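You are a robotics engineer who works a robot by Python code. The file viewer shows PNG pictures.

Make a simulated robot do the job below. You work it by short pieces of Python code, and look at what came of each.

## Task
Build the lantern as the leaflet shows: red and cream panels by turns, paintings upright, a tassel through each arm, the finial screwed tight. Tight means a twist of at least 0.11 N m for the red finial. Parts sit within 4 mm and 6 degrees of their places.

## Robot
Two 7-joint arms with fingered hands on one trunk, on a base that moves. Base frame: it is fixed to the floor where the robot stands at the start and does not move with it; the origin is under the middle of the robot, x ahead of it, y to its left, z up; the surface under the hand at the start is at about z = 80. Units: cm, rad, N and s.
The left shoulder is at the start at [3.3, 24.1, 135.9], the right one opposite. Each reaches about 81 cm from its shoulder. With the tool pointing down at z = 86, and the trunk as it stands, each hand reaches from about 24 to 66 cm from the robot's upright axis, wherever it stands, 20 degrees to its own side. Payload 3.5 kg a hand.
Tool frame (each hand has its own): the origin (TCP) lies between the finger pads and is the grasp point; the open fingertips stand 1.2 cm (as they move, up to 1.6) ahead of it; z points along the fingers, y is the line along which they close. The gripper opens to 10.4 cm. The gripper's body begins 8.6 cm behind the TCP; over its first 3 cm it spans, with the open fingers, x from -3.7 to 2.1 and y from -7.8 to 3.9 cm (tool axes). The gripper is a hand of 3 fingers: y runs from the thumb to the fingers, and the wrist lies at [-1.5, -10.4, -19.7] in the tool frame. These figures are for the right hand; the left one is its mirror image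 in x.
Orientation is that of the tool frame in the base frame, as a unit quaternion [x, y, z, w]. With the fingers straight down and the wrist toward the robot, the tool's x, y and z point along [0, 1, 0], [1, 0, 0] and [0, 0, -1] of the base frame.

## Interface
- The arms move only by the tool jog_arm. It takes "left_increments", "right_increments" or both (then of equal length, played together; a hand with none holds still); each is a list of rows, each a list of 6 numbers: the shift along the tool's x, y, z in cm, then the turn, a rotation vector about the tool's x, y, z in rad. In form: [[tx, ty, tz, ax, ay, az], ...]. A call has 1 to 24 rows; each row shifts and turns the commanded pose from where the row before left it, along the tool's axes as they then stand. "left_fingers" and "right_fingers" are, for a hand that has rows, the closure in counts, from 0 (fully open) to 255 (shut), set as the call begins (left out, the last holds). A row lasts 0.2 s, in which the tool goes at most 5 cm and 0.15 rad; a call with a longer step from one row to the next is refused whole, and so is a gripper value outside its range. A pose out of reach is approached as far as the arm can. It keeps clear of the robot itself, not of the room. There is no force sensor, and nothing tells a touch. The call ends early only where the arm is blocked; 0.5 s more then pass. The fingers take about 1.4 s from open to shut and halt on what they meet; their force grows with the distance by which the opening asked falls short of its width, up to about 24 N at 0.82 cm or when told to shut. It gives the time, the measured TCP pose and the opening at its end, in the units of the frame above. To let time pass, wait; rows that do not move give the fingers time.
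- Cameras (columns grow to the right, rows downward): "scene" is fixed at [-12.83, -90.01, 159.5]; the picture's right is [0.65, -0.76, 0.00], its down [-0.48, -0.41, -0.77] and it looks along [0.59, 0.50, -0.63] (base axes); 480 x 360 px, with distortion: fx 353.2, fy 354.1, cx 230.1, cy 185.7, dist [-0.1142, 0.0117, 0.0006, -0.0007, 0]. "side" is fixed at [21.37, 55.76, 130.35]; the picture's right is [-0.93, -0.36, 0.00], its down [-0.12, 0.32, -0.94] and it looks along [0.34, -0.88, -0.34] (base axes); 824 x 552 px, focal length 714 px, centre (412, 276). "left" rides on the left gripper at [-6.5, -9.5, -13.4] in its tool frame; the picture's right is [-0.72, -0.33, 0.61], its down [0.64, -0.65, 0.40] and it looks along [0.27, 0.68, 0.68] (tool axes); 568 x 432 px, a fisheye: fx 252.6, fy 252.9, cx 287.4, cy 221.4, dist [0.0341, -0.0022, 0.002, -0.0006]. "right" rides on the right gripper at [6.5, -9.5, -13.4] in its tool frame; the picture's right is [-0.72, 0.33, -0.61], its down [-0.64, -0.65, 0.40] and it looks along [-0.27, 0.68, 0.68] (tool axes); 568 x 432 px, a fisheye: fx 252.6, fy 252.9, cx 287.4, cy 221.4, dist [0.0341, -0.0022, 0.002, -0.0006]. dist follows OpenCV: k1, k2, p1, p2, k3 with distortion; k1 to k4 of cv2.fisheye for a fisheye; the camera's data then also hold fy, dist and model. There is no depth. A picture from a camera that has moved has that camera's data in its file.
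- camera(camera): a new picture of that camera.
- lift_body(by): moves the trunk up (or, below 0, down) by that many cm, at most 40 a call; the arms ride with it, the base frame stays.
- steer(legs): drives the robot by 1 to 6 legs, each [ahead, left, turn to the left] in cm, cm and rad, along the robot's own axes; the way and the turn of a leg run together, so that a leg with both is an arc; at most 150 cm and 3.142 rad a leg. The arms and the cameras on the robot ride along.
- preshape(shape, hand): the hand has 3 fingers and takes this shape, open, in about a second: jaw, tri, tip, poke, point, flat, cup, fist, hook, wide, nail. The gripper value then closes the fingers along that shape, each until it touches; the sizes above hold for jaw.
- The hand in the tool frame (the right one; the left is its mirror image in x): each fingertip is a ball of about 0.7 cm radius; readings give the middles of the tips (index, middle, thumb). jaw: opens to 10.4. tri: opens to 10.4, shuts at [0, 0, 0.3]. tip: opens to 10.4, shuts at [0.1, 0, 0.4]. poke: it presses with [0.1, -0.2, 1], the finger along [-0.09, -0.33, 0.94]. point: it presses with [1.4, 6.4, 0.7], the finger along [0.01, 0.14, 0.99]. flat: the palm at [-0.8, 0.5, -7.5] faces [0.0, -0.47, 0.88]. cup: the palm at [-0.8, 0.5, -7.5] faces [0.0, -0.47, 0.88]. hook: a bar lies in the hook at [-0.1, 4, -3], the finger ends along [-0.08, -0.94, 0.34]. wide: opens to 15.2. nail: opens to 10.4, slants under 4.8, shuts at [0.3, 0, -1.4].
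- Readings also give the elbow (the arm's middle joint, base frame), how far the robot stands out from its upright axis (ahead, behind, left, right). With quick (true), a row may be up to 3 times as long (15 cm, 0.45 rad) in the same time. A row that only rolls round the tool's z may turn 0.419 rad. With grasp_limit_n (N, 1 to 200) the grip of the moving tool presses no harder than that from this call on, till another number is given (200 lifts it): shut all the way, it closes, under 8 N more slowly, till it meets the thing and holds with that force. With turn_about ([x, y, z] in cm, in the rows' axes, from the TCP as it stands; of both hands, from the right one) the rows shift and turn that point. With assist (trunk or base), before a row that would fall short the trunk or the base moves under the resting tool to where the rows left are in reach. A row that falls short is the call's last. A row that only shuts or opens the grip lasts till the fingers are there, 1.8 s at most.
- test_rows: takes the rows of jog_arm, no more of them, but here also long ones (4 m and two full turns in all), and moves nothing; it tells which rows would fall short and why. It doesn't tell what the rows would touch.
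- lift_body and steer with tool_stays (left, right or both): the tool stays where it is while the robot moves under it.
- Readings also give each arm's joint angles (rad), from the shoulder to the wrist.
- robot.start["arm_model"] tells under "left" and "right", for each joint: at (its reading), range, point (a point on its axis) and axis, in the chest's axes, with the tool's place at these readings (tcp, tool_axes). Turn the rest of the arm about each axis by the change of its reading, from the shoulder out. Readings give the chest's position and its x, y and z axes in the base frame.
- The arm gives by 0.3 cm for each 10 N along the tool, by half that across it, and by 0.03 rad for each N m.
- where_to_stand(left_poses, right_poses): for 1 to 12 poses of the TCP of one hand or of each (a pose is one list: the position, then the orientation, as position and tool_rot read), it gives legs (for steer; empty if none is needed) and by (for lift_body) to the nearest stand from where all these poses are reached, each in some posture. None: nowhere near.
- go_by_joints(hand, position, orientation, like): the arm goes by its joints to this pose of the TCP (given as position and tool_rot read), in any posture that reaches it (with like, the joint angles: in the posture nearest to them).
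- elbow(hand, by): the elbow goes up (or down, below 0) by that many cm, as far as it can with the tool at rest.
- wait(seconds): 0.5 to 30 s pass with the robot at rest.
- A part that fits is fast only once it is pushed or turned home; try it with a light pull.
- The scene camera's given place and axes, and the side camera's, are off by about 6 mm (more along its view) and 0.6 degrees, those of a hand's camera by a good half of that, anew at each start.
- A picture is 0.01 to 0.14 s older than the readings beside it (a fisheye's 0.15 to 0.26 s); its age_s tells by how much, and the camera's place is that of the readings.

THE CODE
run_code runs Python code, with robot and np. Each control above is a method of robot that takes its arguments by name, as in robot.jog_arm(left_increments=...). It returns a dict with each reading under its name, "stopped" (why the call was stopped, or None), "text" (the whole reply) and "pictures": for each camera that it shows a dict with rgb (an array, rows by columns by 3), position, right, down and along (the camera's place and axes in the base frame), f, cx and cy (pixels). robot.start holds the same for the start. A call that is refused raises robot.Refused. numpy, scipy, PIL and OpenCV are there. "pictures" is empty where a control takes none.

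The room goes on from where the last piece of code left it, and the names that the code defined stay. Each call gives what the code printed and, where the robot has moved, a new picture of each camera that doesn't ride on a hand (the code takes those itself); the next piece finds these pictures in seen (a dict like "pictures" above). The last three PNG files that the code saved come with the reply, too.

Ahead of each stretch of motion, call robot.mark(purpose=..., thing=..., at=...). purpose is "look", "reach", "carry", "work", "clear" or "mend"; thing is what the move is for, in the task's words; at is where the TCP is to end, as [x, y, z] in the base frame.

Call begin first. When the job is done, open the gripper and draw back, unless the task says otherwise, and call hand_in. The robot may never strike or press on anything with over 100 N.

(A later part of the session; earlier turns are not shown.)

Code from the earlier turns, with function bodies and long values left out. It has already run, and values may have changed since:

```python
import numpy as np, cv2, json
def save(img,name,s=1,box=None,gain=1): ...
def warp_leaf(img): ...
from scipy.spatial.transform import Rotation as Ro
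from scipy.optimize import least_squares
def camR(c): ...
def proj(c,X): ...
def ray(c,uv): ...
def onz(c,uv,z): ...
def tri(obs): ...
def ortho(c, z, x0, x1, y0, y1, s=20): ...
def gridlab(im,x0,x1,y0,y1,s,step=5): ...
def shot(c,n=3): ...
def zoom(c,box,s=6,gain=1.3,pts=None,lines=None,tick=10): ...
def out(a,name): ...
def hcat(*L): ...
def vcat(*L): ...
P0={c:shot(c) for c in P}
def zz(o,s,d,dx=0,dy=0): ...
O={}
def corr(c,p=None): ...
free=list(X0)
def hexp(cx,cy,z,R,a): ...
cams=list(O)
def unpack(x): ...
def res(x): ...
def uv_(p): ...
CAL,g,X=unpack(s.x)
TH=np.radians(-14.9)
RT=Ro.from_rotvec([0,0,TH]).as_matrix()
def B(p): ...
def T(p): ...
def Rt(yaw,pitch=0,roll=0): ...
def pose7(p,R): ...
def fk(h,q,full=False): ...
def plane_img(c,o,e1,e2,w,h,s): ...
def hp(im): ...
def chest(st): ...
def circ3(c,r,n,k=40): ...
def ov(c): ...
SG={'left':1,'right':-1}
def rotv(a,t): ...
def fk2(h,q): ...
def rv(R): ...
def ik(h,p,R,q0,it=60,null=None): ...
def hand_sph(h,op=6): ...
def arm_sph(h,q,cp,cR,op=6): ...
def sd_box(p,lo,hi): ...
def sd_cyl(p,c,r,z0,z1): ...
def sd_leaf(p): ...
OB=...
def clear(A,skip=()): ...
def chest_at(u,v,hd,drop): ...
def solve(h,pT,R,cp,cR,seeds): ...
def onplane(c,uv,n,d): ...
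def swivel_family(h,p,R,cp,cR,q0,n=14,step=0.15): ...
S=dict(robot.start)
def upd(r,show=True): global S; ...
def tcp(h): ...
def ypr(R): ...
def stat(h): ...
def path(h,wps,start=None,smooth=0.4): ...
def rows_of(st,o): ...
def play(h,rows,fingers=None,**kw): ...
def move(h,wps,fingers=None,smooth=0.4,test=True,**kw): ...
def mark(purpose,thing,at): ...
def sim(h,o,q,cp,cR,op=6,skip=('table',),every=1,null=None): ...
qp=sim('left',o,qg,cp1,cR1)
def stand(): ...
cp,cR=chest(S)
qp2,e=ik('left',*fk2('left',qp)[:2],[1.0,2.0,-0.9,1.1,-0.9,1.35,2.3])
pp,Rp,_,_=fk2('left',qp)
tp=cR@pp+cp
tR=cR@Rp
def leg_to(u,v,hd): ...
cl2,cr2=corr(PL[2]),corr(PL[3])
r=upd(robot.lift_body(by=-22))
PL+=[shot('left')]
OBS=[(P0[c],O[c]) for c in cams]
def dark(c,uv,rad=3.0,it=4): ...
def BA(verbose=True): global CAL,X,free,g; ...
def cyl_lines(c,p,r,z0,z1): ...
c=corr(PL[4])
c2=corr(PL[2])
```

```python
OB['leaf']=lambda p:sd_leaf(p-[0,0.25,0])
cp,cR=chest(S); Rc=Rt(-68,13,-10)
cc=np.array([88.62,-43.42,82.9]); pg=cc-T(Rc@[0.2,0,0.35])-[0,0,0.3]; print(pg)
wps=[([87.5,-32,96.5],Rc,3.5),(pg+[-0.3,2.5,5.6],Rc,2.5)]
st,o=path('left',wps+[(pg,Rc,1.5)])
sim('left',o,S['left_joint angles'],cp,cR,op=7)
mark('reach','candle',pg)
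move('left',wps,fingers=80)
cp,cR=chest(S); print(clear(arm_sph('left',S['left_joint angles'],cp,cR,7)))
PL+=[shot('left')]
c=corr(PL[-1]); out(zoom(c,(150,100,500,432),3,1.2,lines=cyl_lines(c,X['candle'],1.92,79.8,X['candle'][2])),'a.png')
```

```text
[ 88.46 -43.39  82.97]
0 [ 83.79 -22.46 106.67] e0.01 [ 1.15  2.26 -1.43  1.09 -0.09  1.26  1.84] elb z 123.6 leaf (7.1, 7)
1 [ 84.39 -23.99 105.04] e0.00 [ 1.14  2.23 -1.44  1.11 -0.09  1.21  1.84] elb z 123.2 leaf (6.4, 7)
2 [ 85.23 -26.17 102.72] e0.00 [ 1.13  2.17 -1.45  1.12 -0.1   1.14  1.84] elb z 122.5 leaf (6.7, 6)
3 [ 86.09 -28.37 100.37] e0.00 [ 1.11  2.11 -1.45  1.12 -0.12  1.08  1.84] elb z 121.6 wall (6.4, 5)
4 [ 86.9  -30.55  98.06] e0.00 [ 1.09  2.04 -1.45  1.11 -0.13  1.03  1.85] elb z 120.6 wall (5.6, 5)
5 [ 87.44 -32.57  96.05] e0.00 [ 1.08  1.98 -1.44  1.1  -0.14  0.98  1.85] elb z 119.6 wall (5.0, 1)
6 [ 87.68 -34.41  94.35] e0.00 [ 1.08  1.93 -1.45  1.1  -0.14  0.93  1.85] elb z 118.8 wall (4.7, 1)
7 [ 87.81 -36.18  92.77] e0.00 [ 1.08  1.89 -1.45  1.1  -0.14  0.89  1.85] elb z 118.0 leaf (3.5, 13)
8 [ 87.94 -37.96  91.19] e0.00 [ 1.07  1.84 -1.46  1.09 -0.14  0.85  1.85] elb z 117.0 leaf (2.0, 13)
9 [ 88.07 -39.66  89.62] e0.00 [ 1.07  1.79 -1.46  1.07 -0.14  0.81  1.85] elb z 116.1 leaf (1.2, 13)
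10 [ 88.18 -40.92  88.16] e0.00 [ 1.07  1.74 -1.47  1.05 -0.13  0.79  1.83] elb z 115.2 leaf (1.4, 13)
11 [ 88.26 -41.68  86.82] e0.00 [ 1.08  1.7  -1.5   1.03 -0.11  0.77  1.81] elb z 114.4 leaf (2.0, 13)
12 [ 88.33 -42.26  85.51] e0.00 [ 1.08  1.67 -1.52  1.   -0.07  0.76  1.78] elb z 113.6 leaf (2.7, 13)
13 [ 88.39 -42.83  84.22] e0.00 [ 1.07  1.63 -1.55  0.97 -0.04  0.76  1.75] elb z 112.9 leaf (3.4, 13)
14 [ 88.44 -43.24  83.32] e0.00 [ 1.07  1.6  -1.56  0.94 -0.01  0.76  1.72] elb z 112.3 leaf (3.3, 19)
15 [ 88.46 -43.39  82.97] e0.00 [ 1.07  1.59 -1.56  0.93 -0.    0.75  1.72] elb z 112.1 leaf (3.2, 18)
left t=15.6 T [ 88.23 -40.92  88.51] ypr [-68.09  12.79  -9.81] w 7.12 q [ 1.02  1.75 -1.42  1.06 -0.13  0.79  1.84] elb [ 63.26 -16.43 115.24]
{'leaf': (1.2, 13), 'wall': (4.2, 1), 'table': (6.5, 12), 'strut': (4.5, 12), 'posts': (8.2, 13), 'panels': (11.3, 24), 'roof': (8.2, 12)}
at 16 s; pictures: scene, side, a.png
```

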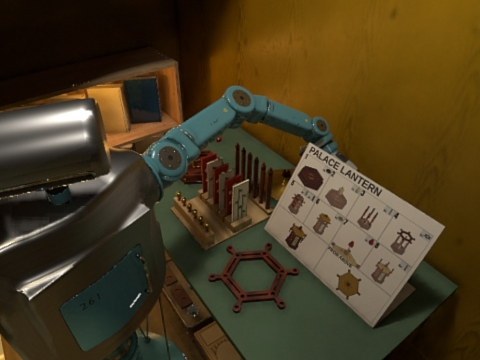

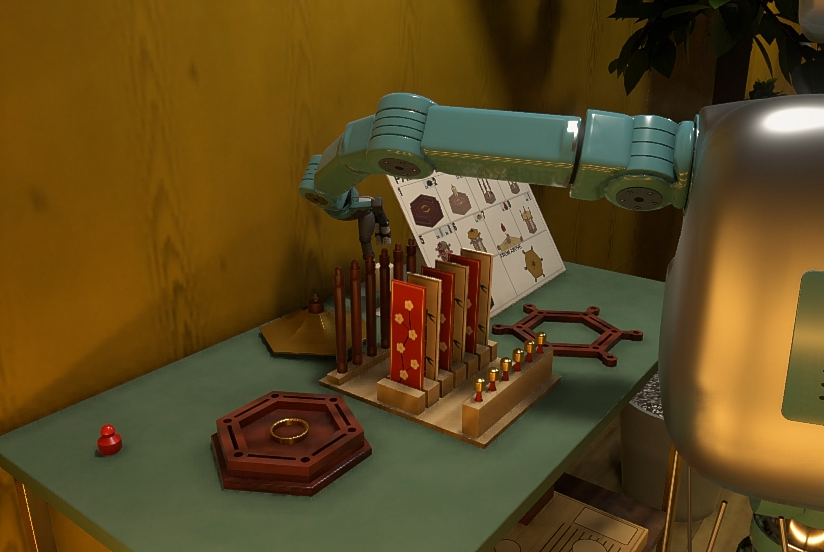

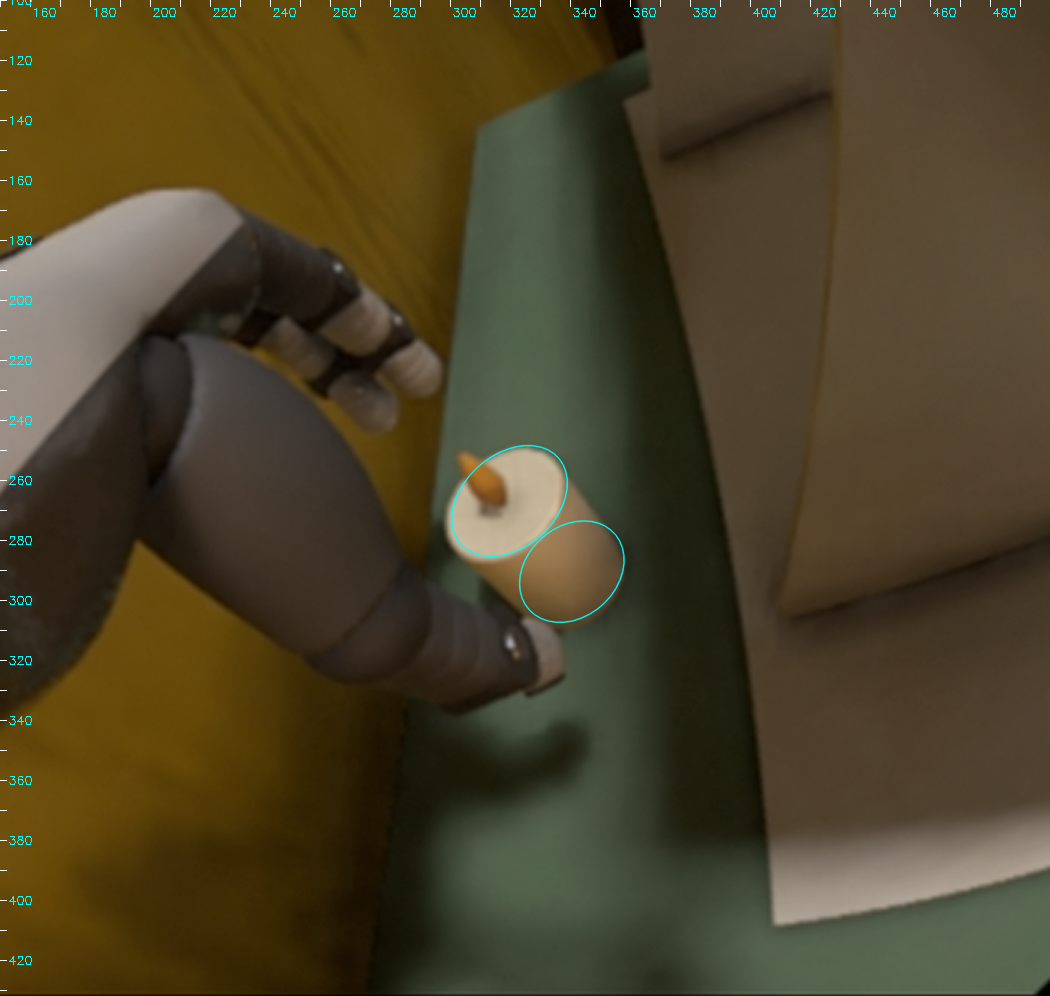

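```python
pg=pg+[0.05,0.06,0]
move('left',[(pg+[0,0.3,2],Rc,2),(pg,Rc,1.5)])
def grip(h,counts,n=1,lim=None):
    kw={} if lim is None else dict(grasp_limit_n=lim)
    r=upd(robot.jog_arm(**{h+'_increments':[[0.]*6]*n,h+'_fingers':int(round(counts))},**kw)); print(h,'t=%.1f'%S['clock'],'width',S[h+'_gripper_width'],S[h+'_fingertips']); return r
PL+=[shot('left')]
grip('left',255,lim=12); stat('left')
PL+=[shot('left')]
out(hcat(*[zoom(c,(200,170,380,350),4,1.2,lines=cyl_lines(c,X['candle'],1.92,79.8,X['candle'][2])) for c in map(corr,PL[-2:])]),'a.png')
```

```text
left t=17.2 T [ 88.29 -43.57  82.74] ypr [-67.89  13.1  -10.32] w 7.12 q [ 0.99  1.59 -1.5   0.92  0.02  0.76  1.71] elb [ 64.29 -19.77 111.83]
left t=19.1 width 3.44 [[-0.61, 2.11, 0.42], [1.05, 2.17, 0.47], [0.02, -2.66, 0.31]]
left t=19.1 T [ 88.28 -43.54  82.76] ypr [-67.89  13.1  -10.32] w 3.44 q [ 0.99  1.59 -1.5   0.92  0.02  0.76  1.71] elb [ 64.38 -19.61 111.99]
at 19 s; pictures: scene, side, a.png
```

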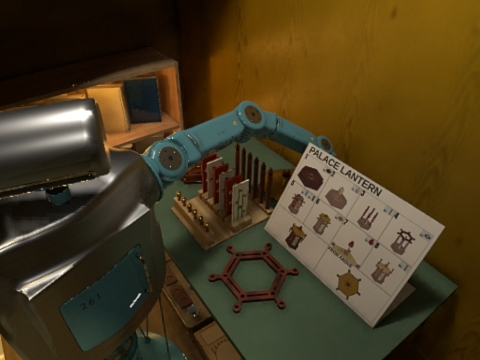

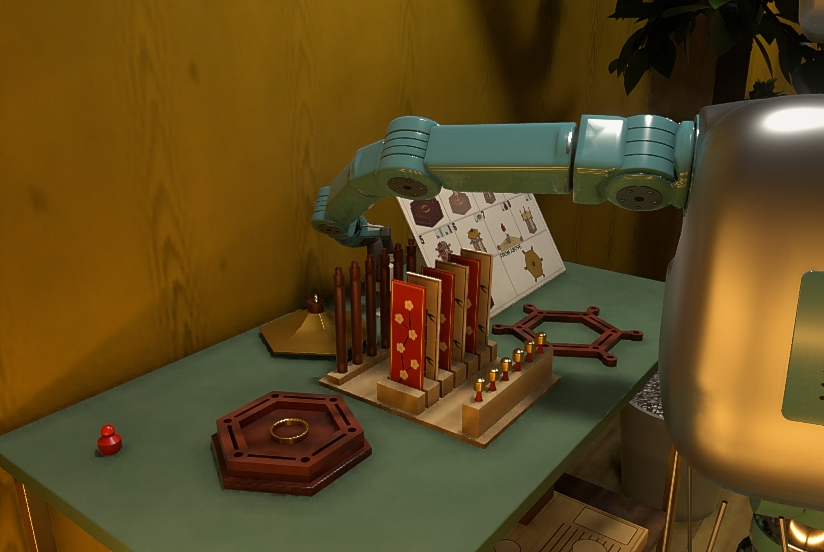

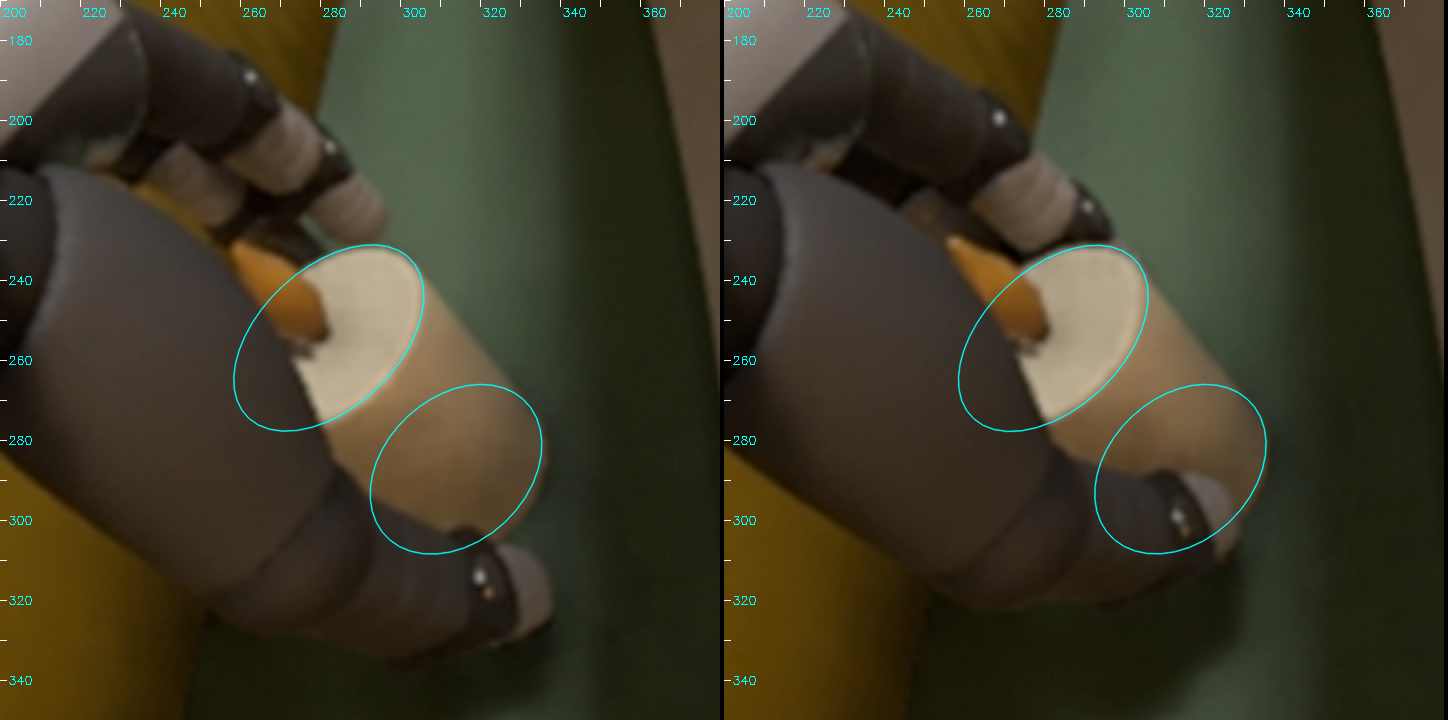

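```python
p,R=tcp('left')
cand_top=R.T@(X['candle']+B([0.0,0.03,0])-p); cand_ax=R.T@[0,0,1.]; print(cand_top,cand_ax)
Rc=R.copy()
def Rz(d): return rotv([0,0,1],np.radians(d))
BC=T(g[:3]); print(BC)
cp,cR=chest(S)
for dy in (50,70,90):
    Rp=Rz(dy)@Rc; tgt=BC+[0,0,4.7]-T(Rp@cand_top)+[0,0,1.5]
    wps=[(T(p)+[0,0.5,2.5],Rc,2),([87.8,-35,92],Rc,3),([85,-24,98],Rc,4),([77,-3,98],Rz(dy*0.6)@Rc,4.5),(tgt+[1,0,5],Rp,4),(tgt,Rp,2)]
    st,o=path('left',wps); print(dy,len(o)); sim('left',o,S['left_joint angles'],cp,cR,op=4,every=2)
    print(robot.test_rows(left_increments=rows_of(st,o)[:24])['text'][:200])
```

```text
[ 0.05  0.35 -1.65] [-0.17  0.23 -0.96]
[63.4   7.31 82.98]
50 22
0 [ 88.28 -43.44  83.3 ] e0.01 [ 0.99  1.6  -1.49  0.95  0.    0.75  1.72] elb z 112.4 leaf (3.2, 19)
2 [ 88.18 -41.37  86.6 ] e0.00 [ 1.01  1.71 -1.46  1.02 -0.05  0.78  1.77] elb z 114.6 leaf (2.1, 13)
4 [ 87.9  -36.87  90.41] e0.00 [ 1.01  1.84 -1.48  1.07 -0.03  0.86  1.77] elb z 117.3 leaf (3.2, 13)
6 [ 86.79 -31.04  94.16] e0.00 [ 1.03  1.99 -1.53  1.11  0.01  0.98  1.73] elb z 120.0 wall (5.6, 1)
8 [ 84.88 -24.06  97.4 ] e0.00 [ 1.08  2.15 -1.62  1.13  0.04  1.1   1.69] elb z 122.2 wall (7.8, 5)
10 [ 81.94 -15.98  98.  ] e0.00 [ 1.16  2.35 -1.77  1.25  0.08  1.05  1.67] elb z 123.9 posts (8.7, 10)
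12 [78.77 -7.65 98.  ] e0.00 [ 1.23  2.53 -1.91  1.29  0.11  1.01  1.66] elb z 124.4 posts (6.4, 11)
14 [74.38 -0.98 96.86] e0.24 [ 1.05  2.57 -2.23  1.34  0.57  1.04  1.36] elb z 127.7 posts (7.4, 7)
16 [68.5   3.69 94.33] e0.01 [ 0.99  2.57 -2.53  1.44  0.9   1.11  1.11] elb z 128.8 posts (10.0, 7)
18 [64.27  6.82 91.35] e6.15 [ 1.1   2.57 -2.57  1.47  0.91  1.07  1.04] elb z 126.6 posts (8.8, 7)
20 [63.43  6.97 88.07] e7.92 [ 1.2   2.57 -2.57  1.47  0.87  1.01  1.  ] elb z 124.4 posts (7.6, 7)
21 [63.32  6.97 87.53] e8.19 [ 1.22  2.57 -2.57  1.46  0.86  1.    0.99] elb z 124.1 posts (7.5, 7)
left hand would fall short: row 18, 19, 20, 21 (row 18: joint 2, 3 at its end (1 is at the shoulder); short by 2.8 cm and 0.052 rad; another posture of the arm reaches the last pose; with assist the r
70 23
0 [ 88.28 -43.44  83.28] e0.01 [ 0.99  1.6  -1.49  0.95  0.    0.75  1.72] elb z 112.4 leaf (3.2, 19)
2 [ 88.19 -41.46  86.51] e0.00 [ 1.01  1.7  -1.46  1.02 -0.05  0.78  1.77] elb z 114.5 leaf (2.2, 13)
4 [ 87.92 -37.07  90.26] e0.00 [ 1.01  1.84 -1.47  1.07 -0.03  0.86  1.77] elb z 117.2 leaf (3.1, 13)
6 [ 86.89 -31.42  93.95] e0.00 [ 1.03  1.98 -1.53  1.11  0.01  0.97  1.73] elb z 119.8 wall (5.5, 1)
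8 [ 85.09 -24.69  97.26] e0.00 [ 1.07  2.14 -1.61  1.13  0.04  1.09  1.7 ] elb z 122.1 wall (7.5, 1)
10 [ 82.54 -17.55  98.  ] e0.00 [ 1.14  2.35 -1.74  1.29  0.09  0.98  1.7 ] elb z 124.2 posts (9.2, 10)
12 [ 79.78 -10.3   98.  ] e0.00 [ 1.18  2.54 -1.86  1.41  0.13  0.85  1.72] elb z 125.5 posts (6.0, 10)
14 [76.59 -3.41 97.65] e0.46 [ 0.93  2.57 -2.16  1.49  0.73  0.88  1.36] elb z 130.1 posts (6.6, 12)
16 [71.25  1.56 95.5 ] e0.01 [ 0.83  2.57 -2.43  1.64  1.15  0.94  1.09] elb z 131.7 posts (8.9, 7)
18 [65.82  5.83 92.89] e3.91 [ 0.89  2.57 -2.57  1.73  1.32  0.93  0.94] elb z 130.7 panels (10.1, 13)
20 [63.82  6.97 89.4 ] e7.95 [ 1.01  2.57 -2.57  1.75  1.35  0.87  0.84] elb z 128.4 panels (7.4, 13)
22 [63.44  6.97 87.53] e9.06 [ 1.07  2.57 -2.57  1.74  1.35  0.84  0.8 ] elb z 127.1 panels (6.5, 13)
left hand would fall short: row 19, 20, 21, 22 (row 19: joint 2, 3 at its end (1 is at the shoulder); short by 3.3 cm and 0.087 rad; another posture of the arm reaches the last pose; with assist the r
90 25
0 [ 88.28 -43.44  83.29] e0.01 [ 0.99  1.6  -1.49  0.95  0.    0.75  1.72] elb z 112.4 leaf (3.2, 19)
2 [ 88.18 -41.4   86.57] e0.00 [ 1.01  1.71 -1.46  1.02 -0.05  0.78  1.77] elb z 114.5 leaf (2.1, 13)
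4 [ 87.91 -36.94  90.36] e0.00 [ 1.01  1.84 -1.48  1.07 -0.03  0.86  1.77] elb z 117.3 leaf (3.2, 13)
6 [ 86.83 -31.17  94.09] e0.00 [ 1.03  1.99 -1.53  1.11  0.01  0.97  1.73] elb z 119.9 wall (5.5, 1)
8 [ 85.06 -24.54  97.35] e0.00 [ 1.07  2.14 -1.61  1.13  0.04  1.08  1.7 ] elb z 122.2 wall (7.6, 5)
10 [ 82.96 -18.65  98.  ] e0.00 [ 1.12  2.34 -1.72  1.32  0.09  0.94  1.72] elb z 124.4 wall (9.3, 5)
12 [ 80.79 -12.95  98.  ] e0.00 [ 1.15  2.53 -1.82  1.48  0.14  0.76  1.76] elb z 126.1 posts (6.5, 10)
14 [78.62 -7.24 98.  ] e1.59 [ 0.93  2.57 -2.02  1.59  0.67  0.71  1.45] elb z 130.2 posts (4.6, 10)
16 [75.58 -2.02 97.34] e0.02 [ 0.72  2.57 -2.25  1.7   1.21  0.79  1.16] elb z 133.3 posts (6.9, 12)
18 [70.63  2.12 95.2 ] e0.01 [ 0.69  2.57 -2.43  1.86  1.55  0.82  0.95] elb z 133.8 panels (9.5, 13)
20 [65.82  5.94 92.87] e1.14 [ 0.74  2.57 -2.57  1.96  1.79  0.83  0.8 ] elb z 133.0 panels (8.1, 13)
22 [63.94  7.   89.44] e4.91 [ 0.88  2.57 -2.57  1.97  1.89  0.79  0.65] elb z 130.7 panels (5.1, 13)
24 [63.56  7.   87.53] e6.29 [ 0.96  2.57 -2.57  1.96  1.91  0.77  0.57] elb z 129.3 panels (3.9, 13)
left hand would fall short: row 21, 22, 23, 24 (row 21: joint 2, 3 at its end (1 is at the shoulder); short by 1.0 cm and 0.035 rad; another posture of the arm reaches the last pose; with assist the r
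at 19 s; pictures: scene, side
```

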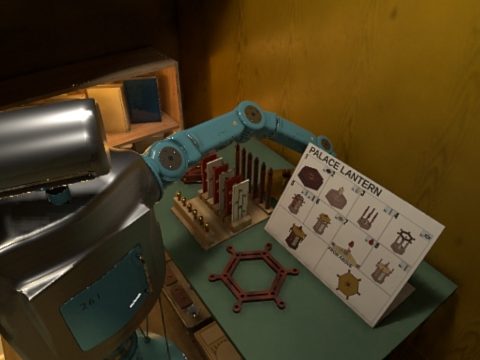

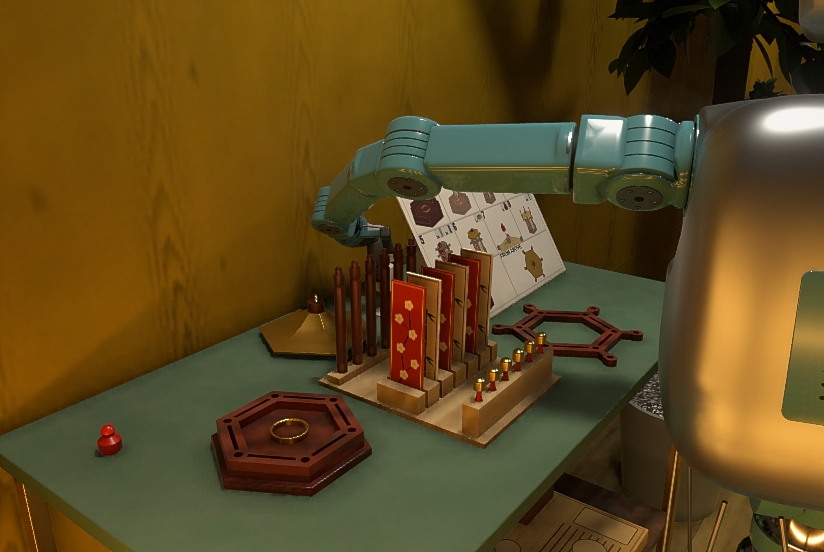

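```python
def chest_at(u,v,hd,drop):
    xs=np.interp(drop,[0,22,40],[1.1,6.45,12]); pit=np.interp(drop,[0,22,40],[.037,.188,.33])
    Rz_=RT@rotv([0,0,1],np.radians(hd)); return B([u,v,0])+Rz_@[xs,0,136-drop],Rz_@rotv([0,1,0],pit)
p,R=tcp('left')
wps=[(T(p)+[0,0.5,2.5],Rc,2),([87.8,-35,92],Rc,3),([84,-24,98],Rc,4),([80,-20,100],Rc,4)]
st,o=path('left',wps); q1=sim('left',o,S['left_joint angles'],cp,cR,op=4,every=3)
for sta in ((9.3,-20,-45),(9.3,-15,-45),(9.3,-15,-35)):
    c2,R2=chest_at(*sta,22); pp,Rp,_,_=fk2('left',q1); p2=R2@pp+c2; Rr=R2@Rp
    dy=ypr(Rr)[0]-ypr(Rc)[0]; Rp=Rz(dy+10)@Rc; tgt=BC+[0,0,4.7]-T(Rp@cand_top)+[0,0,1.5]
    print(sta,T(p2),ypr(Rr)); st,o=path('left',[(tgt+[1,0,5],Rp,4),(tgt,Rp,2)],start=(p2,Rr)); sim('left',o,q1,c2,R2,op=4,every=3)
mark('carry','candle',BC+[0,0,3])
move('left',wps)
cp,cR=chest(S); print(clear(arm_sph('left',S['left_joint angles'],cp,cR,4)))
```

```text
0 [ 88.28 -43.44  83.27] e0.01 [ 0.99  1.6  -1.49  0.95  0.    0.75  1.72] elb z 112.4 leaf (3.2, 19)
3 [ 88.07 -39.43  88.29] e0.00 [ 1.01  1.77 -1.47  1.05 -0.04  0.81  1.77] elb z 115.8 leaf (1.9, 13)
6 [ 86.68 -31.77  93.76] e0.00 [ 1.03  1.98 -1.53  1.13  0.    0.95  1.74] elb z 119.9 wall (5.7, 1)
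9 [ 82.39 -22.54  98.72] e0.00 [ 1.09  2.24 -1.63  1.23  0.03  1.11  1.67] elb z 123.7 leaf (7.0, 5)
11 [ 80. -20. 100.] e0.00 [ 1.1   2.34 -1.65  1.29  0.03  1.15  1.65] elb z 124.9 posts (8.0, 12)
(9.3, -20, -45) [ 69.16  17.76 100.16] [-41.42  13.15 -10.32]
0 [68.84 17.05 99.66] e0.00 [ 1.11  2.37 -1.66  1.36  0.03  1.1   1.65] elb z 125.3 panels (21.9, 21)
3 [65.56  9.87 94.55] e0.00 [ 1.15  2.51 -1.74  1.85  0.05  0.65  1.62] elb z 126.2 posts (15.9, 6)
6 [63.57  7.   89.13] e0.00 [ 1.27  2.49 -1.89  2.    0.04  0.43  1.54] elb z 123.3 posts (13.3, 6)
8 [63.25  7.   87.53] e0.01 [ 1.32  2.48 -1.95  2.    0.03  0.41  1.51] elb z 122.1 posts (13.4, 6)
(9.3, -15, -45) [ 69.16  22.76 100.16] [-41.42  13.15 -10.32]
0 [68.9  21.93 99.76] e0.00 [ 1.1   2.37 -1.66  1.36  0.03  1.1   1.65] elb z 125.3 panels (22.6, 21)
3 [66.31 13.61 95.73] e0.00 [ 1.11  2.5  -1.68  1.86  0.05  0.65  1.65] elb z 126.9 posts (19.5, 6)
6 [63.94  7.07 90.91] e0.00 [ 1.2   2.49 -1.78  2.17  0.06  0.28  1.61] elb z 124.9 posts (13.3, 6)
9 [63.25  7.   87.53] e0.01 [ 1.31  2.45 -1.91  2.15  0.03  0.23  1.54] elb z 122.2 posts (13.4, 6)
(9.3, -15, -35) [ 61.69  32.58 100.16] [-31.42  13.15 -10.32]
0 [61.79 31.62 99.87] e0.00 [ 1.1   2.36 -1.65  1.35  0.03  1.1   1.65] elb z 125.4 panels (25.4, 21)
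3 [62.76 22.07 97.03] e0.00 [ 1.06  2.45 -1.6   1.83  0.06  0.67  1.7 ] elb z 127.3 panels (25.4, 21)
6 [63.86 11.34 93.83] e0.00 [ 1.03  2.39 -1.52  2.2   0.1   0.17  1.75] elb z 127.1 posts (17.9, 7)
9 [63.65  6.98 89.28] e0.00 [ 1.14  2.24 -1.64  2.3   0.06 -0.1   1.72] elb z 123.0 posts (13.7, 7)
11 [63.3   6.98 87.53] e0.00 [ 1.22  2.22 -1.74  2.29  0.02 -0.12  1.71] elb z 121.3 posts (13.8, 7)
left t=22.0 T [ 80.03 -19.94 100.07] ypr [-67.89  13.1  -10.32] w 3.15 q [ 1.15  2.35 -1.64  1.29 -0.03  1.15  1.68] elb [ 52.52  -4.99 124.19]
{'leaf': (8.1, 5), 'wall': (12.5, 1), 'table': (18.4, 12), 'strut': (19.9, 7), 'posts': (7.9, 12), 'panels': (15.5, 13), 'roof': (11.5, 12)}
at 22 s; pictures: scene, side
```

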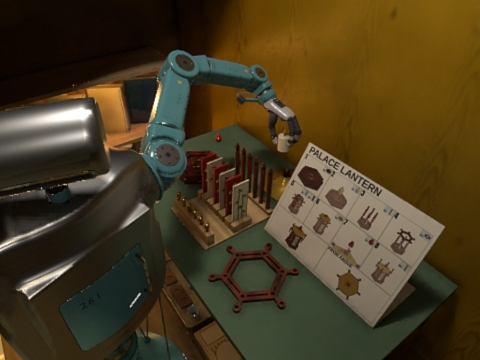

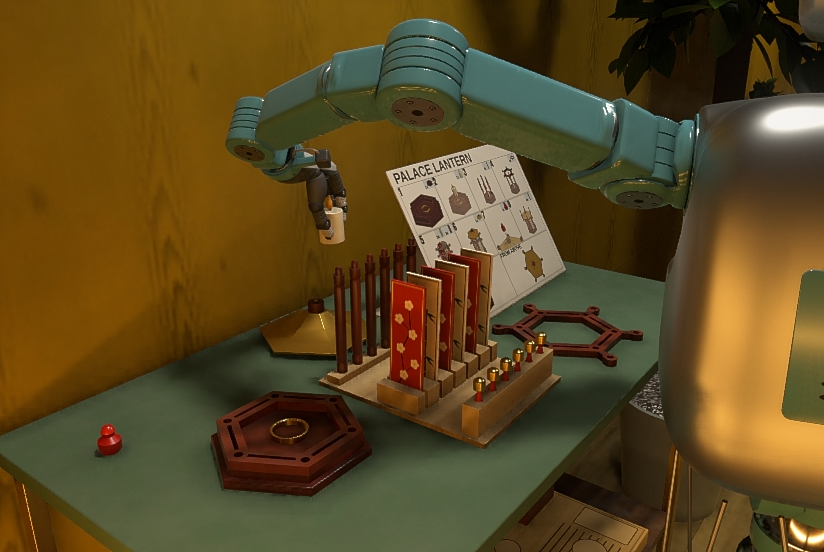

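```python
print(S['left_fingertips'])
lg=leg_to(9.3,-22,-46); print(lg)
upd(robot.steer(legs=[lg])); print(stand()); stat('left')
p,R=tcp('left'); dy=ypr(R)[0]-ypr(Rc)[0]; Rp=Rz(dy+6)@Rc
tgt=BC+[0,0,4.7]-T(Rp@cand_top)+[0,0,2.5]
move('left',[(tgt+[1,0.5,4],Rp,3.5),(tgt,Rp,2)])
def held_cyl(c,h,top,ax,r,L):
    p,R=tcp(h); a=R@ax; t=p+R@top; return [proj(c,circ3(t,r,a)),proj(c,circ3(t-a*L,r,a))]
cl,cs,sc=[corr(shot(n)) for n in ('left','side','scene')]; PL.append(shot('left'))
ring=lambda c:[(proj(c,circ3(B(BC+[0,0,-0.55]),2.2,[0,0,1])),(255,0,255))]
out(hcat(zoom(cl,(220,180,400,380),4,1.2,lines=held_cyl(cl,'left',cand_top,cand_ax,1.92,4.6)+ring(cl),pts=proj(cl,[X['A%d'%i] for i in range(6)])),zoom(cs,(215,320,365,470),5,1.2,lines=held_cyl(cs,'left',cand_top,cand_ax,1.92,4.6)+ring(cs))),'a.png')
```

```text
[[-0.61, 2.11, 0.42], [1.05, 2.17, 0.47], [-0.15, -2.62, 0.33]]
[-4.507840853526677, 2.617979322321014, 0.44809448553545317]
[  9.26 -22.12 -45.78]
left t=24.0 T [ 69.75  15.32 100.12] ypr [-42.12  13.15 -10.4 ] w 3.16 q [ 1.15  2.35 -1.64  1.29 -0.03  1.15  1.68] elb [ 38.08  16.57 124.37]
left t=25.9 T [63.16  7.06 88.63] ypr [-35.94  13.06 -10.41] w 3.1 q [ 1.31  2.49 -1.93  1.89 -0.02  0.58  1.52] elb [ 32.53  17.91 122.26]
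at 26 s; pictures: scene, side, a.png
```

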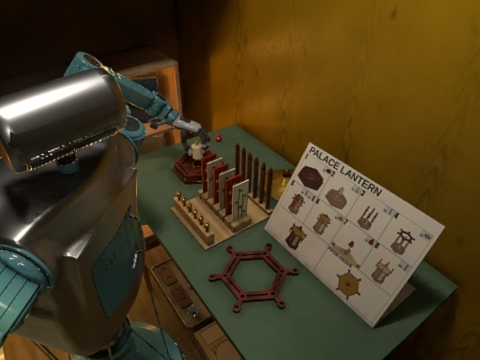

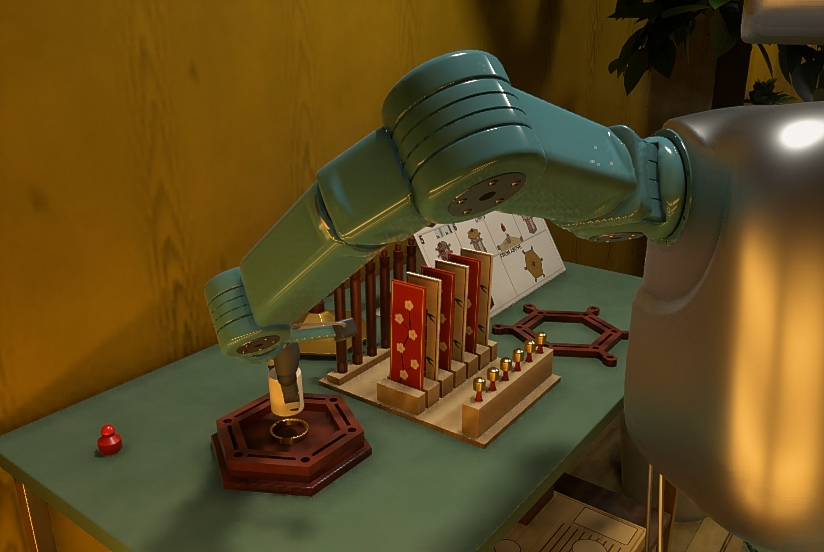

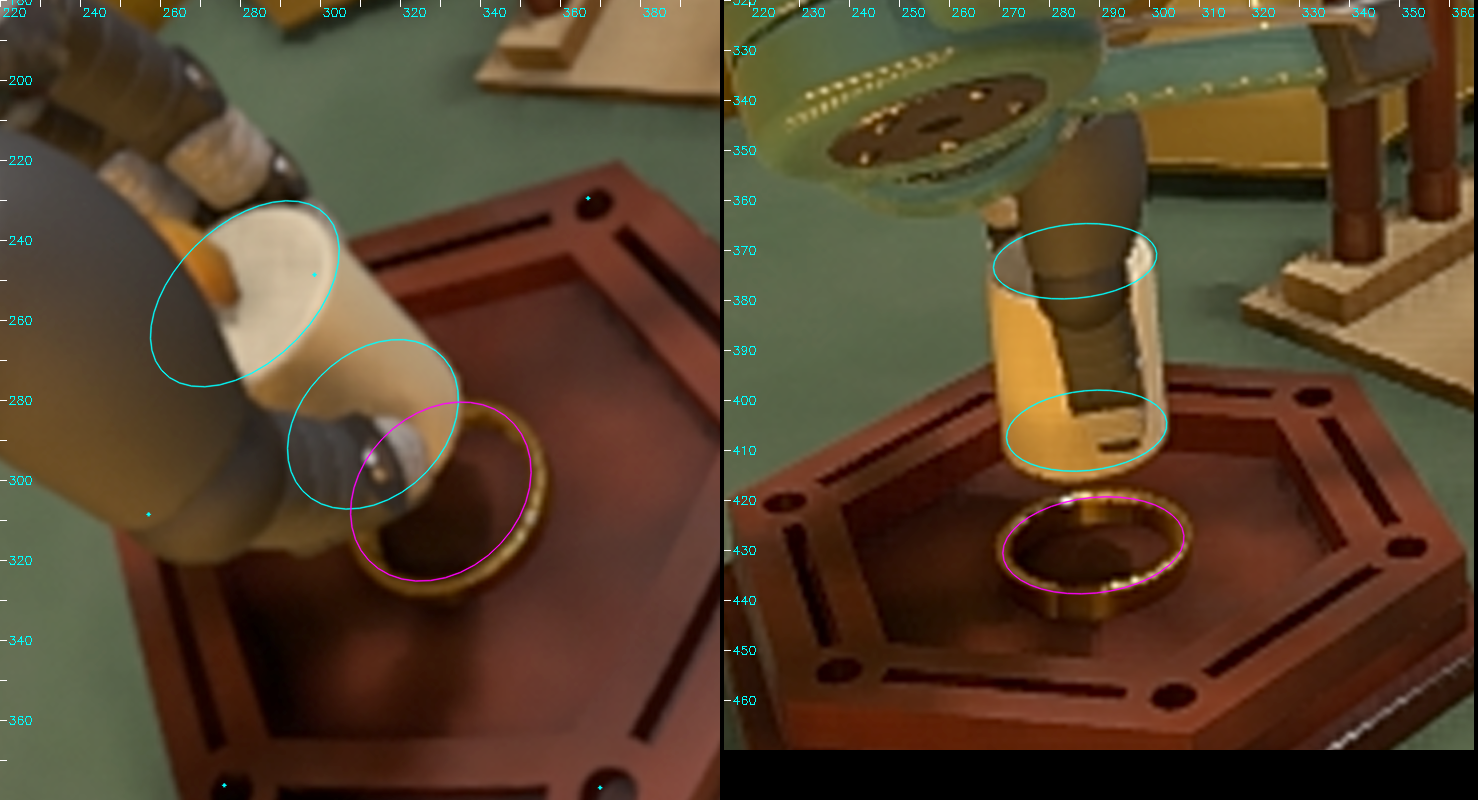

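```python
stat('left'); print(S['left_fingertips'])
ns=[n for n in X if n[0] in 'ATQN' or n in('knob','fin')]
uv=proj(cl,[X[n] for n in ns])
a=zoom(cl,(200,0,568,432),3,1.3,pts=uv)
for n,p_ in zip(ns,uv): cv2.putText(a,n,(int((p_[0]-200)*3+8),int(p_[1]*3)),0,0.45,(255,255,255),1)
out(a,'a.png')
```

```text
left t=25.9 T [63.16  7.06 88.63] ypr [-35.94  13.06 -10.41] w 3.1 q [ 1.31  2.49 -1.93  1.89 -0.02  0.58  1.52] elb [ 32.53  17.91 122.26]
[[-0.56, 2.05, 0.4], [1.05, 2.17, 0.47], [-0.22, -2.61, 0.27]]
at 26 s; pictures: a.png
```

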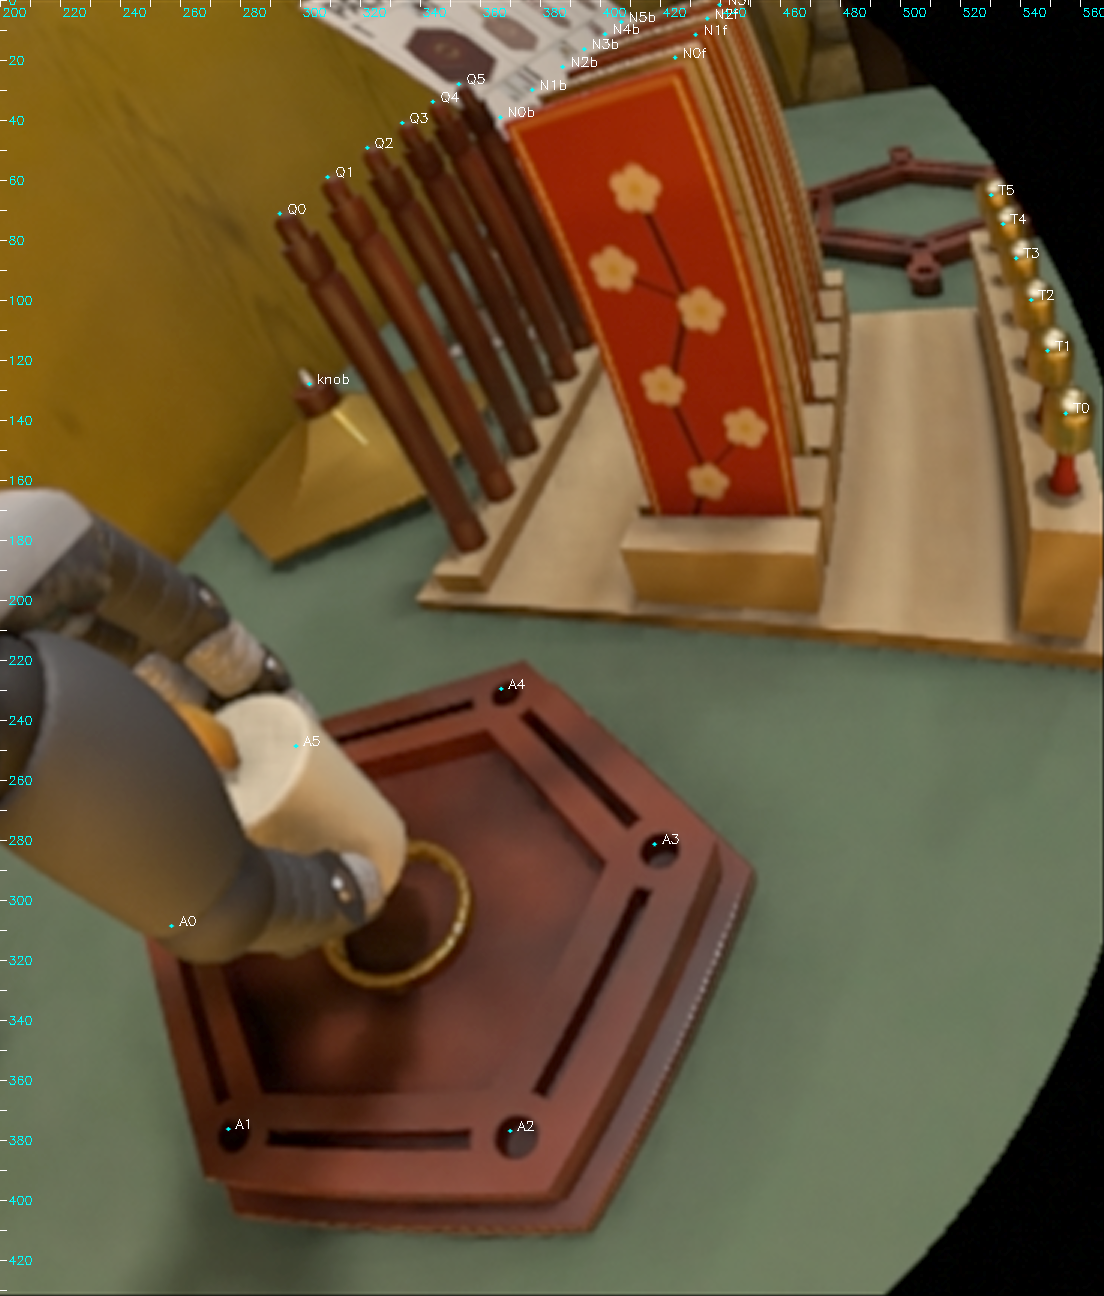

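```python
OBS.append((PL[-1],zz((200,0),3,dict(A4=(506,692),A3=(660,850),A2=(517,1137),A1=(232,1135),Q0=(286,217),Q1=(334,183),Q2=(375,153),N0b=(505,122),N0f=(682,63),T0=(1069,420),T1=(1050,355),knob=(311,388)))))
BA()
BC=T(g[:3]); cl=corr(PL[-1]); cs=corr(shot('side'))
# outline points of the held candle (top rim, bottom rim)
def fit_circle_pts(obsl,x0,model):
    def res(x):
        r=[]
        for c,pts,which in obsl:
            L=model(x,which); uv=proj(c,L)
            for q in pts:
                a=uv[:-1]; b=uv[1:]; t=np.clip(((q-a)*(b-a)).sum(1)/(((b-a)**2).sum(1)+1e-9),0,1); r.append(np.linalg.norm(a+t[:,None]*(b-a)-q,axis=1).min())
        return r
    return least_squares(res,x0)
ring=lambda c:[(proj(c,circ3(B(BC+[0,0,-0.55]),rr,[0,0,1])),(255,0,255)) for rr in (2.15,2.45)]
p,R=tcp('left'); tp=T(p+R@cand_top); print(tp,T(R@cand_ax))
def cand_lines(c,tp,ax,r=2.0,L=4.6): return [proj(c,circ3(B(tp),r,B(ax))),proj(c,circ3(B(tp-np.array(ax)*L),r,B(ax)))]
tp2=tp+[0.05,0,-0.1]
out(hcat(zoom(cl,(250,215,370,345),6,1.2,lines=cand_lines(cl,tp2,[0,0,1.])+ring(cl)),zoom(cs,(255,355,320,450),9,1.2,lines=cand_lines(cs,tp2,[0,0,1.])+ring(cs))),'a.png')
```

```text
cost 97.71301156923849 342
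left [-0.43  0.22 -0.5 ] [-0.26 -0.01 -0.13]
right [-0.02  0.32  0.14] [ 0.31 -0.22  0.06]
side [-0.26  0.38 -0.48] [-0.02  0.03 -0.11]
scene [-0.06 -0.19  0.33] [0.58 0.17 0.33]
base [63.43  7.39 82.92] 7.891618483329253 28.83498807931293 frame [ 50.22 -44.29  80.68] 30.10480866120985 11.450933656238213
0 left mean [0.25 0.26] rms 0.49 [('fin', [-1.3, -1.0])]
1 right mean [-0.09 -0.11] rms 0.34 []
2 side mean [0.   0.03] rms 0.24 []
3 scene mean [0.01 0.  ] rms 0.26 []
4 left mean [-0.51  0.36] rms 0.55 []
5 left mean [0.39 0.07] rms 0.36 []
6 right mean [-0.02  0.01] rms 0.35 []
7 left mean [-0.6  -0.84] rms 0.79 [('Q2', [-1.6, -1.0])]
[63.34  7.35 90.28] [0. 0. 1.]
at 26 s; pictures: a.png
```

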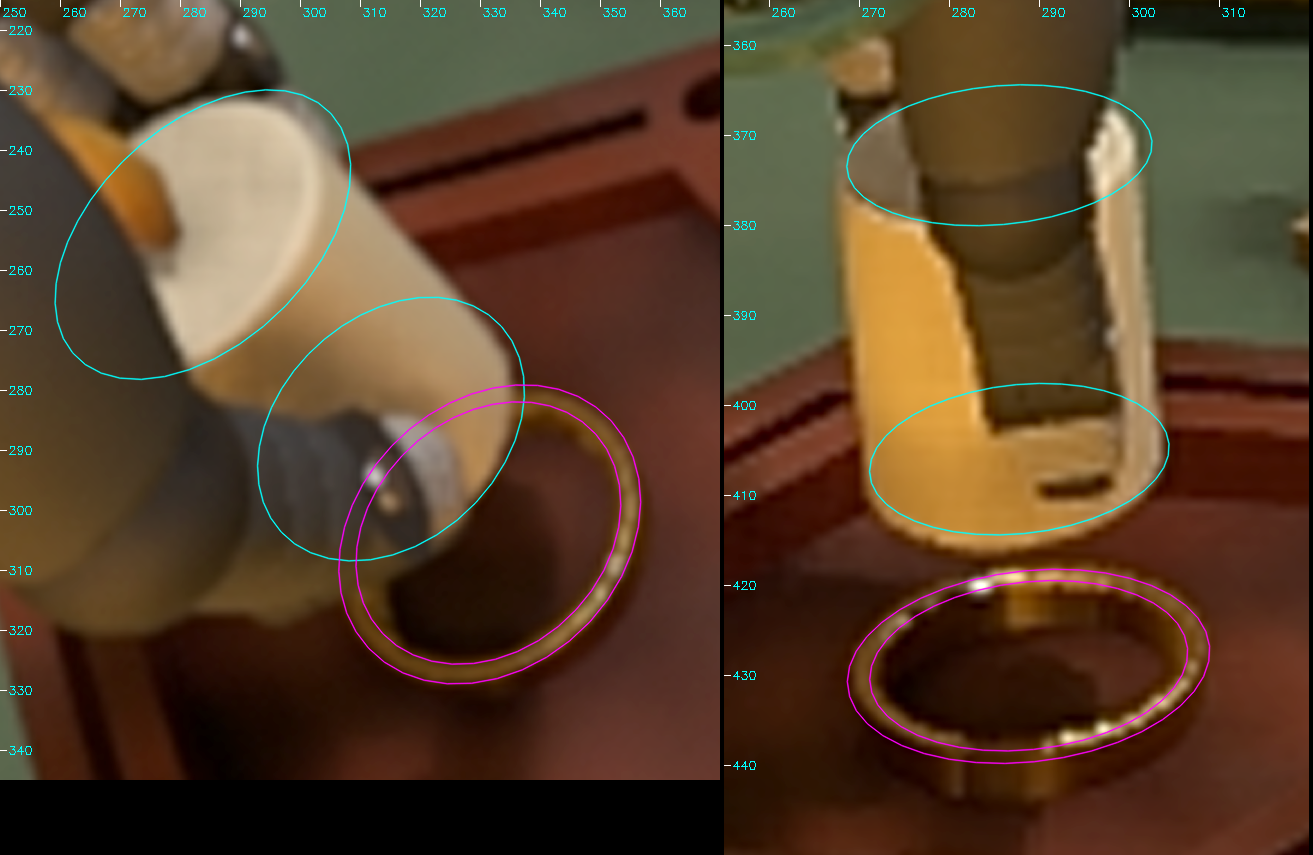

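```python
def zp(o,s,L,dx=0,dy=0): return (np.array(L,float)-[dx,dy])/s+o
def polyd(uv,q):
    a=uv[:-1]; b=uv[1:]; t=np.clip(((q-a)*(b-a)).sum(1)/(((b-a)**2).sum(1)+1e-9),0,1); return np.linalg.norm(a+t[:,None]*(b-a)-q,axis=1).min()
def axis_of(x): 
    a=np.array([x[0],x[1],1.]); return a/np.linalg.norm(a)
def rim_res(c,pts,ctr,ax,r):
    d=ray(c,pts); t=((ctr-c['position'])@ax)/(d@ax); Q=c['position']+d*t[:,None]; return np.linalg.norm(Q-ctr,axis=1)-r
def sil_res(c,pts,ctr,ax,r):
    d=ray(c,pts); n=np.cross(d,ax); n/=np.linalg.norm(n,axis=1)[:,None]; return np.abs(n@(ctr-c['position']))-r
ob=[(cl,zp((250,215),6,[(135,133),(170,108),(215,99),(270,108),(305,135),(321,185),(310,240),(280,295),(240,335),(200,362)]),'t'),
(cl,zp((250,215),6,[(345,170),(420,245),(480,315)]),'s'),(cl,zp((250,215),6,[(508,360),(515,410),(500,470),(470,520)]),'b'),
(cs,zp((255,355),9,[(838,195),(870,218),(915,226),(1135,135),(1118,108)],724),'t'),(cs,zp((255,355),9,[(845,280),(858,420),(1143,230),(1157,400)],724),'s'),
(cs,zp((255,355),9,[(870,505),(910,535),(960,548),(1010,550),(1070,538),(1130,505),(1158,465)],724),'b')]
def rs(x):
    b=B(x[:3]); a=B(axis_of(x[3:5])); r=[]
    for c,pts,w in ob: r+=list(sil_res(c,pts,b,a,x[5]) if w=='s' else rim_res(c,pts,b+a*x[6]*(w=='t'),a,x[5]))
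    return r+[(x[6]-4.6)*0.5]
s=least_squares(rs,[63.4,7.4,85.6,0,0,2,4.6]); print(np.round(s.x,3).tolist(),np.std(s.fun)); xc=s.x
a=axis_of(xc[3:5]); tp2=xc[:3]+a*xc[6]
out(hcat(zoom(cl,(250,215,370,345),6,1.2,lines=cand_lines(cl,tp2,a,xc[5],xc[6])),zoom(cs,(255,355,320,450),9,1.2,lines=cand_lines(cs,tp2,a,xc[5],xc[6]))),'a.png')
# floor height: inner corners of the base's floor
print(T(onz(cl,zp((200,0),3,[(490,728),(605,863),(507,1093),(263,1093)]),BC[2])))
for z in (81.6,81.8,82.0): print(z,T(onz(cl,zp((200,0),3,[(498,750)]),z)))
```

```text
[63.478, 7.39, 85.429, -0.006, 0.056, 1.984, 4.94] 0.05247381737817452
[[63.1   0.99 82.92]
 [57.74  4.39 82.92]
 [57.35 10.7  82.92]
 [63.45 13.86 82.92]]
81.6 [[63.33  0.96 81.6 ]]
81.8 [[63.19  1.07 81.8 ]]
82.0 [[63.06  1.19 82.  ]]
at 26 s; pictures: a.png
```

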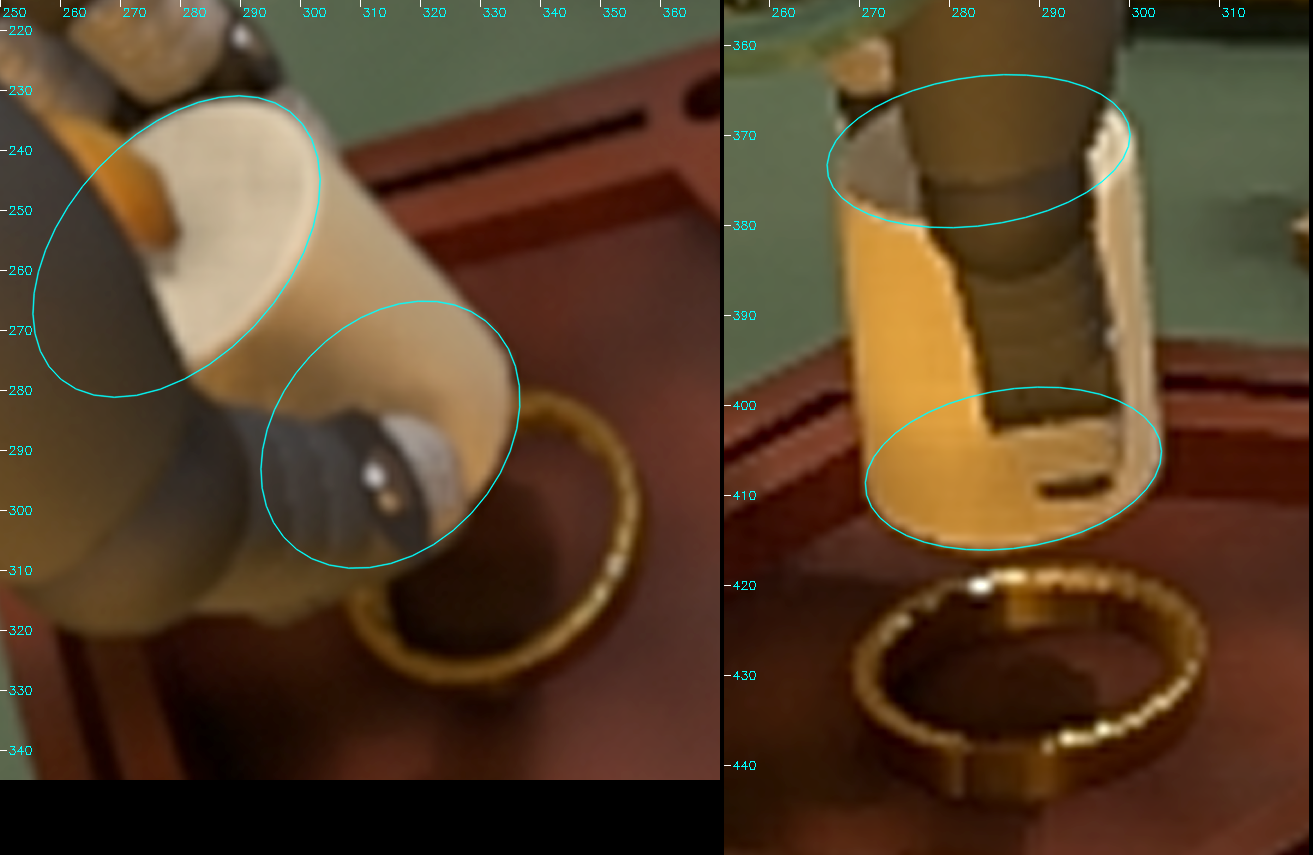

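```python
def align(a,b):
    v=np.cross(a,b); s_=np.linalg.norm(v); return np.eye(3) if s_<1e-9 else rotv(v/s_,np.arctan2(s_,a@b))
p,R=tcp('left'); cb=R.T@(B(xc[:3])-p); ca=R.T@B(axis_of(xc[3:5]))
Rp=align(R@ca,np.array([0,0,1.]))@R
move('left',[(np.r_[BC[:2],82.8]-T(Rp@cb),Rp,1.0)])
p,R=tcp('left'); print(T(p+R@cb),T(R@ca))
cl,cs=[corr(shot(n)) for n in ('left','side')]
tp2=T(p+R@(cb+ca*4.9)); a=T(R@ca)
out(hcat(zoom(cl,(250,215,370,345),6,1.2,lines=cand_lines(cl,tp2,a,1.98,4.9)+ring(cl)),zoom(cs,(255,365,320,460),9,1.2,lines=cand_lines(cs,tp2,a,1.98,4.9)+ring(cs))),'a.png')
```

```text
left t=27.2 T [63.17  6.73 85.98] ypr [-36.54  10.76  -7.92] w 3.1 q [ 1.34  2.46 -1.98  1.91 -0.07  0.48  1.51] elb [ 33.59  18.49 121.43]
[63.47  7.25 82.8 ] [ 0. -0.  1.]
at 27 s; pictures: scene, side, a.png
```

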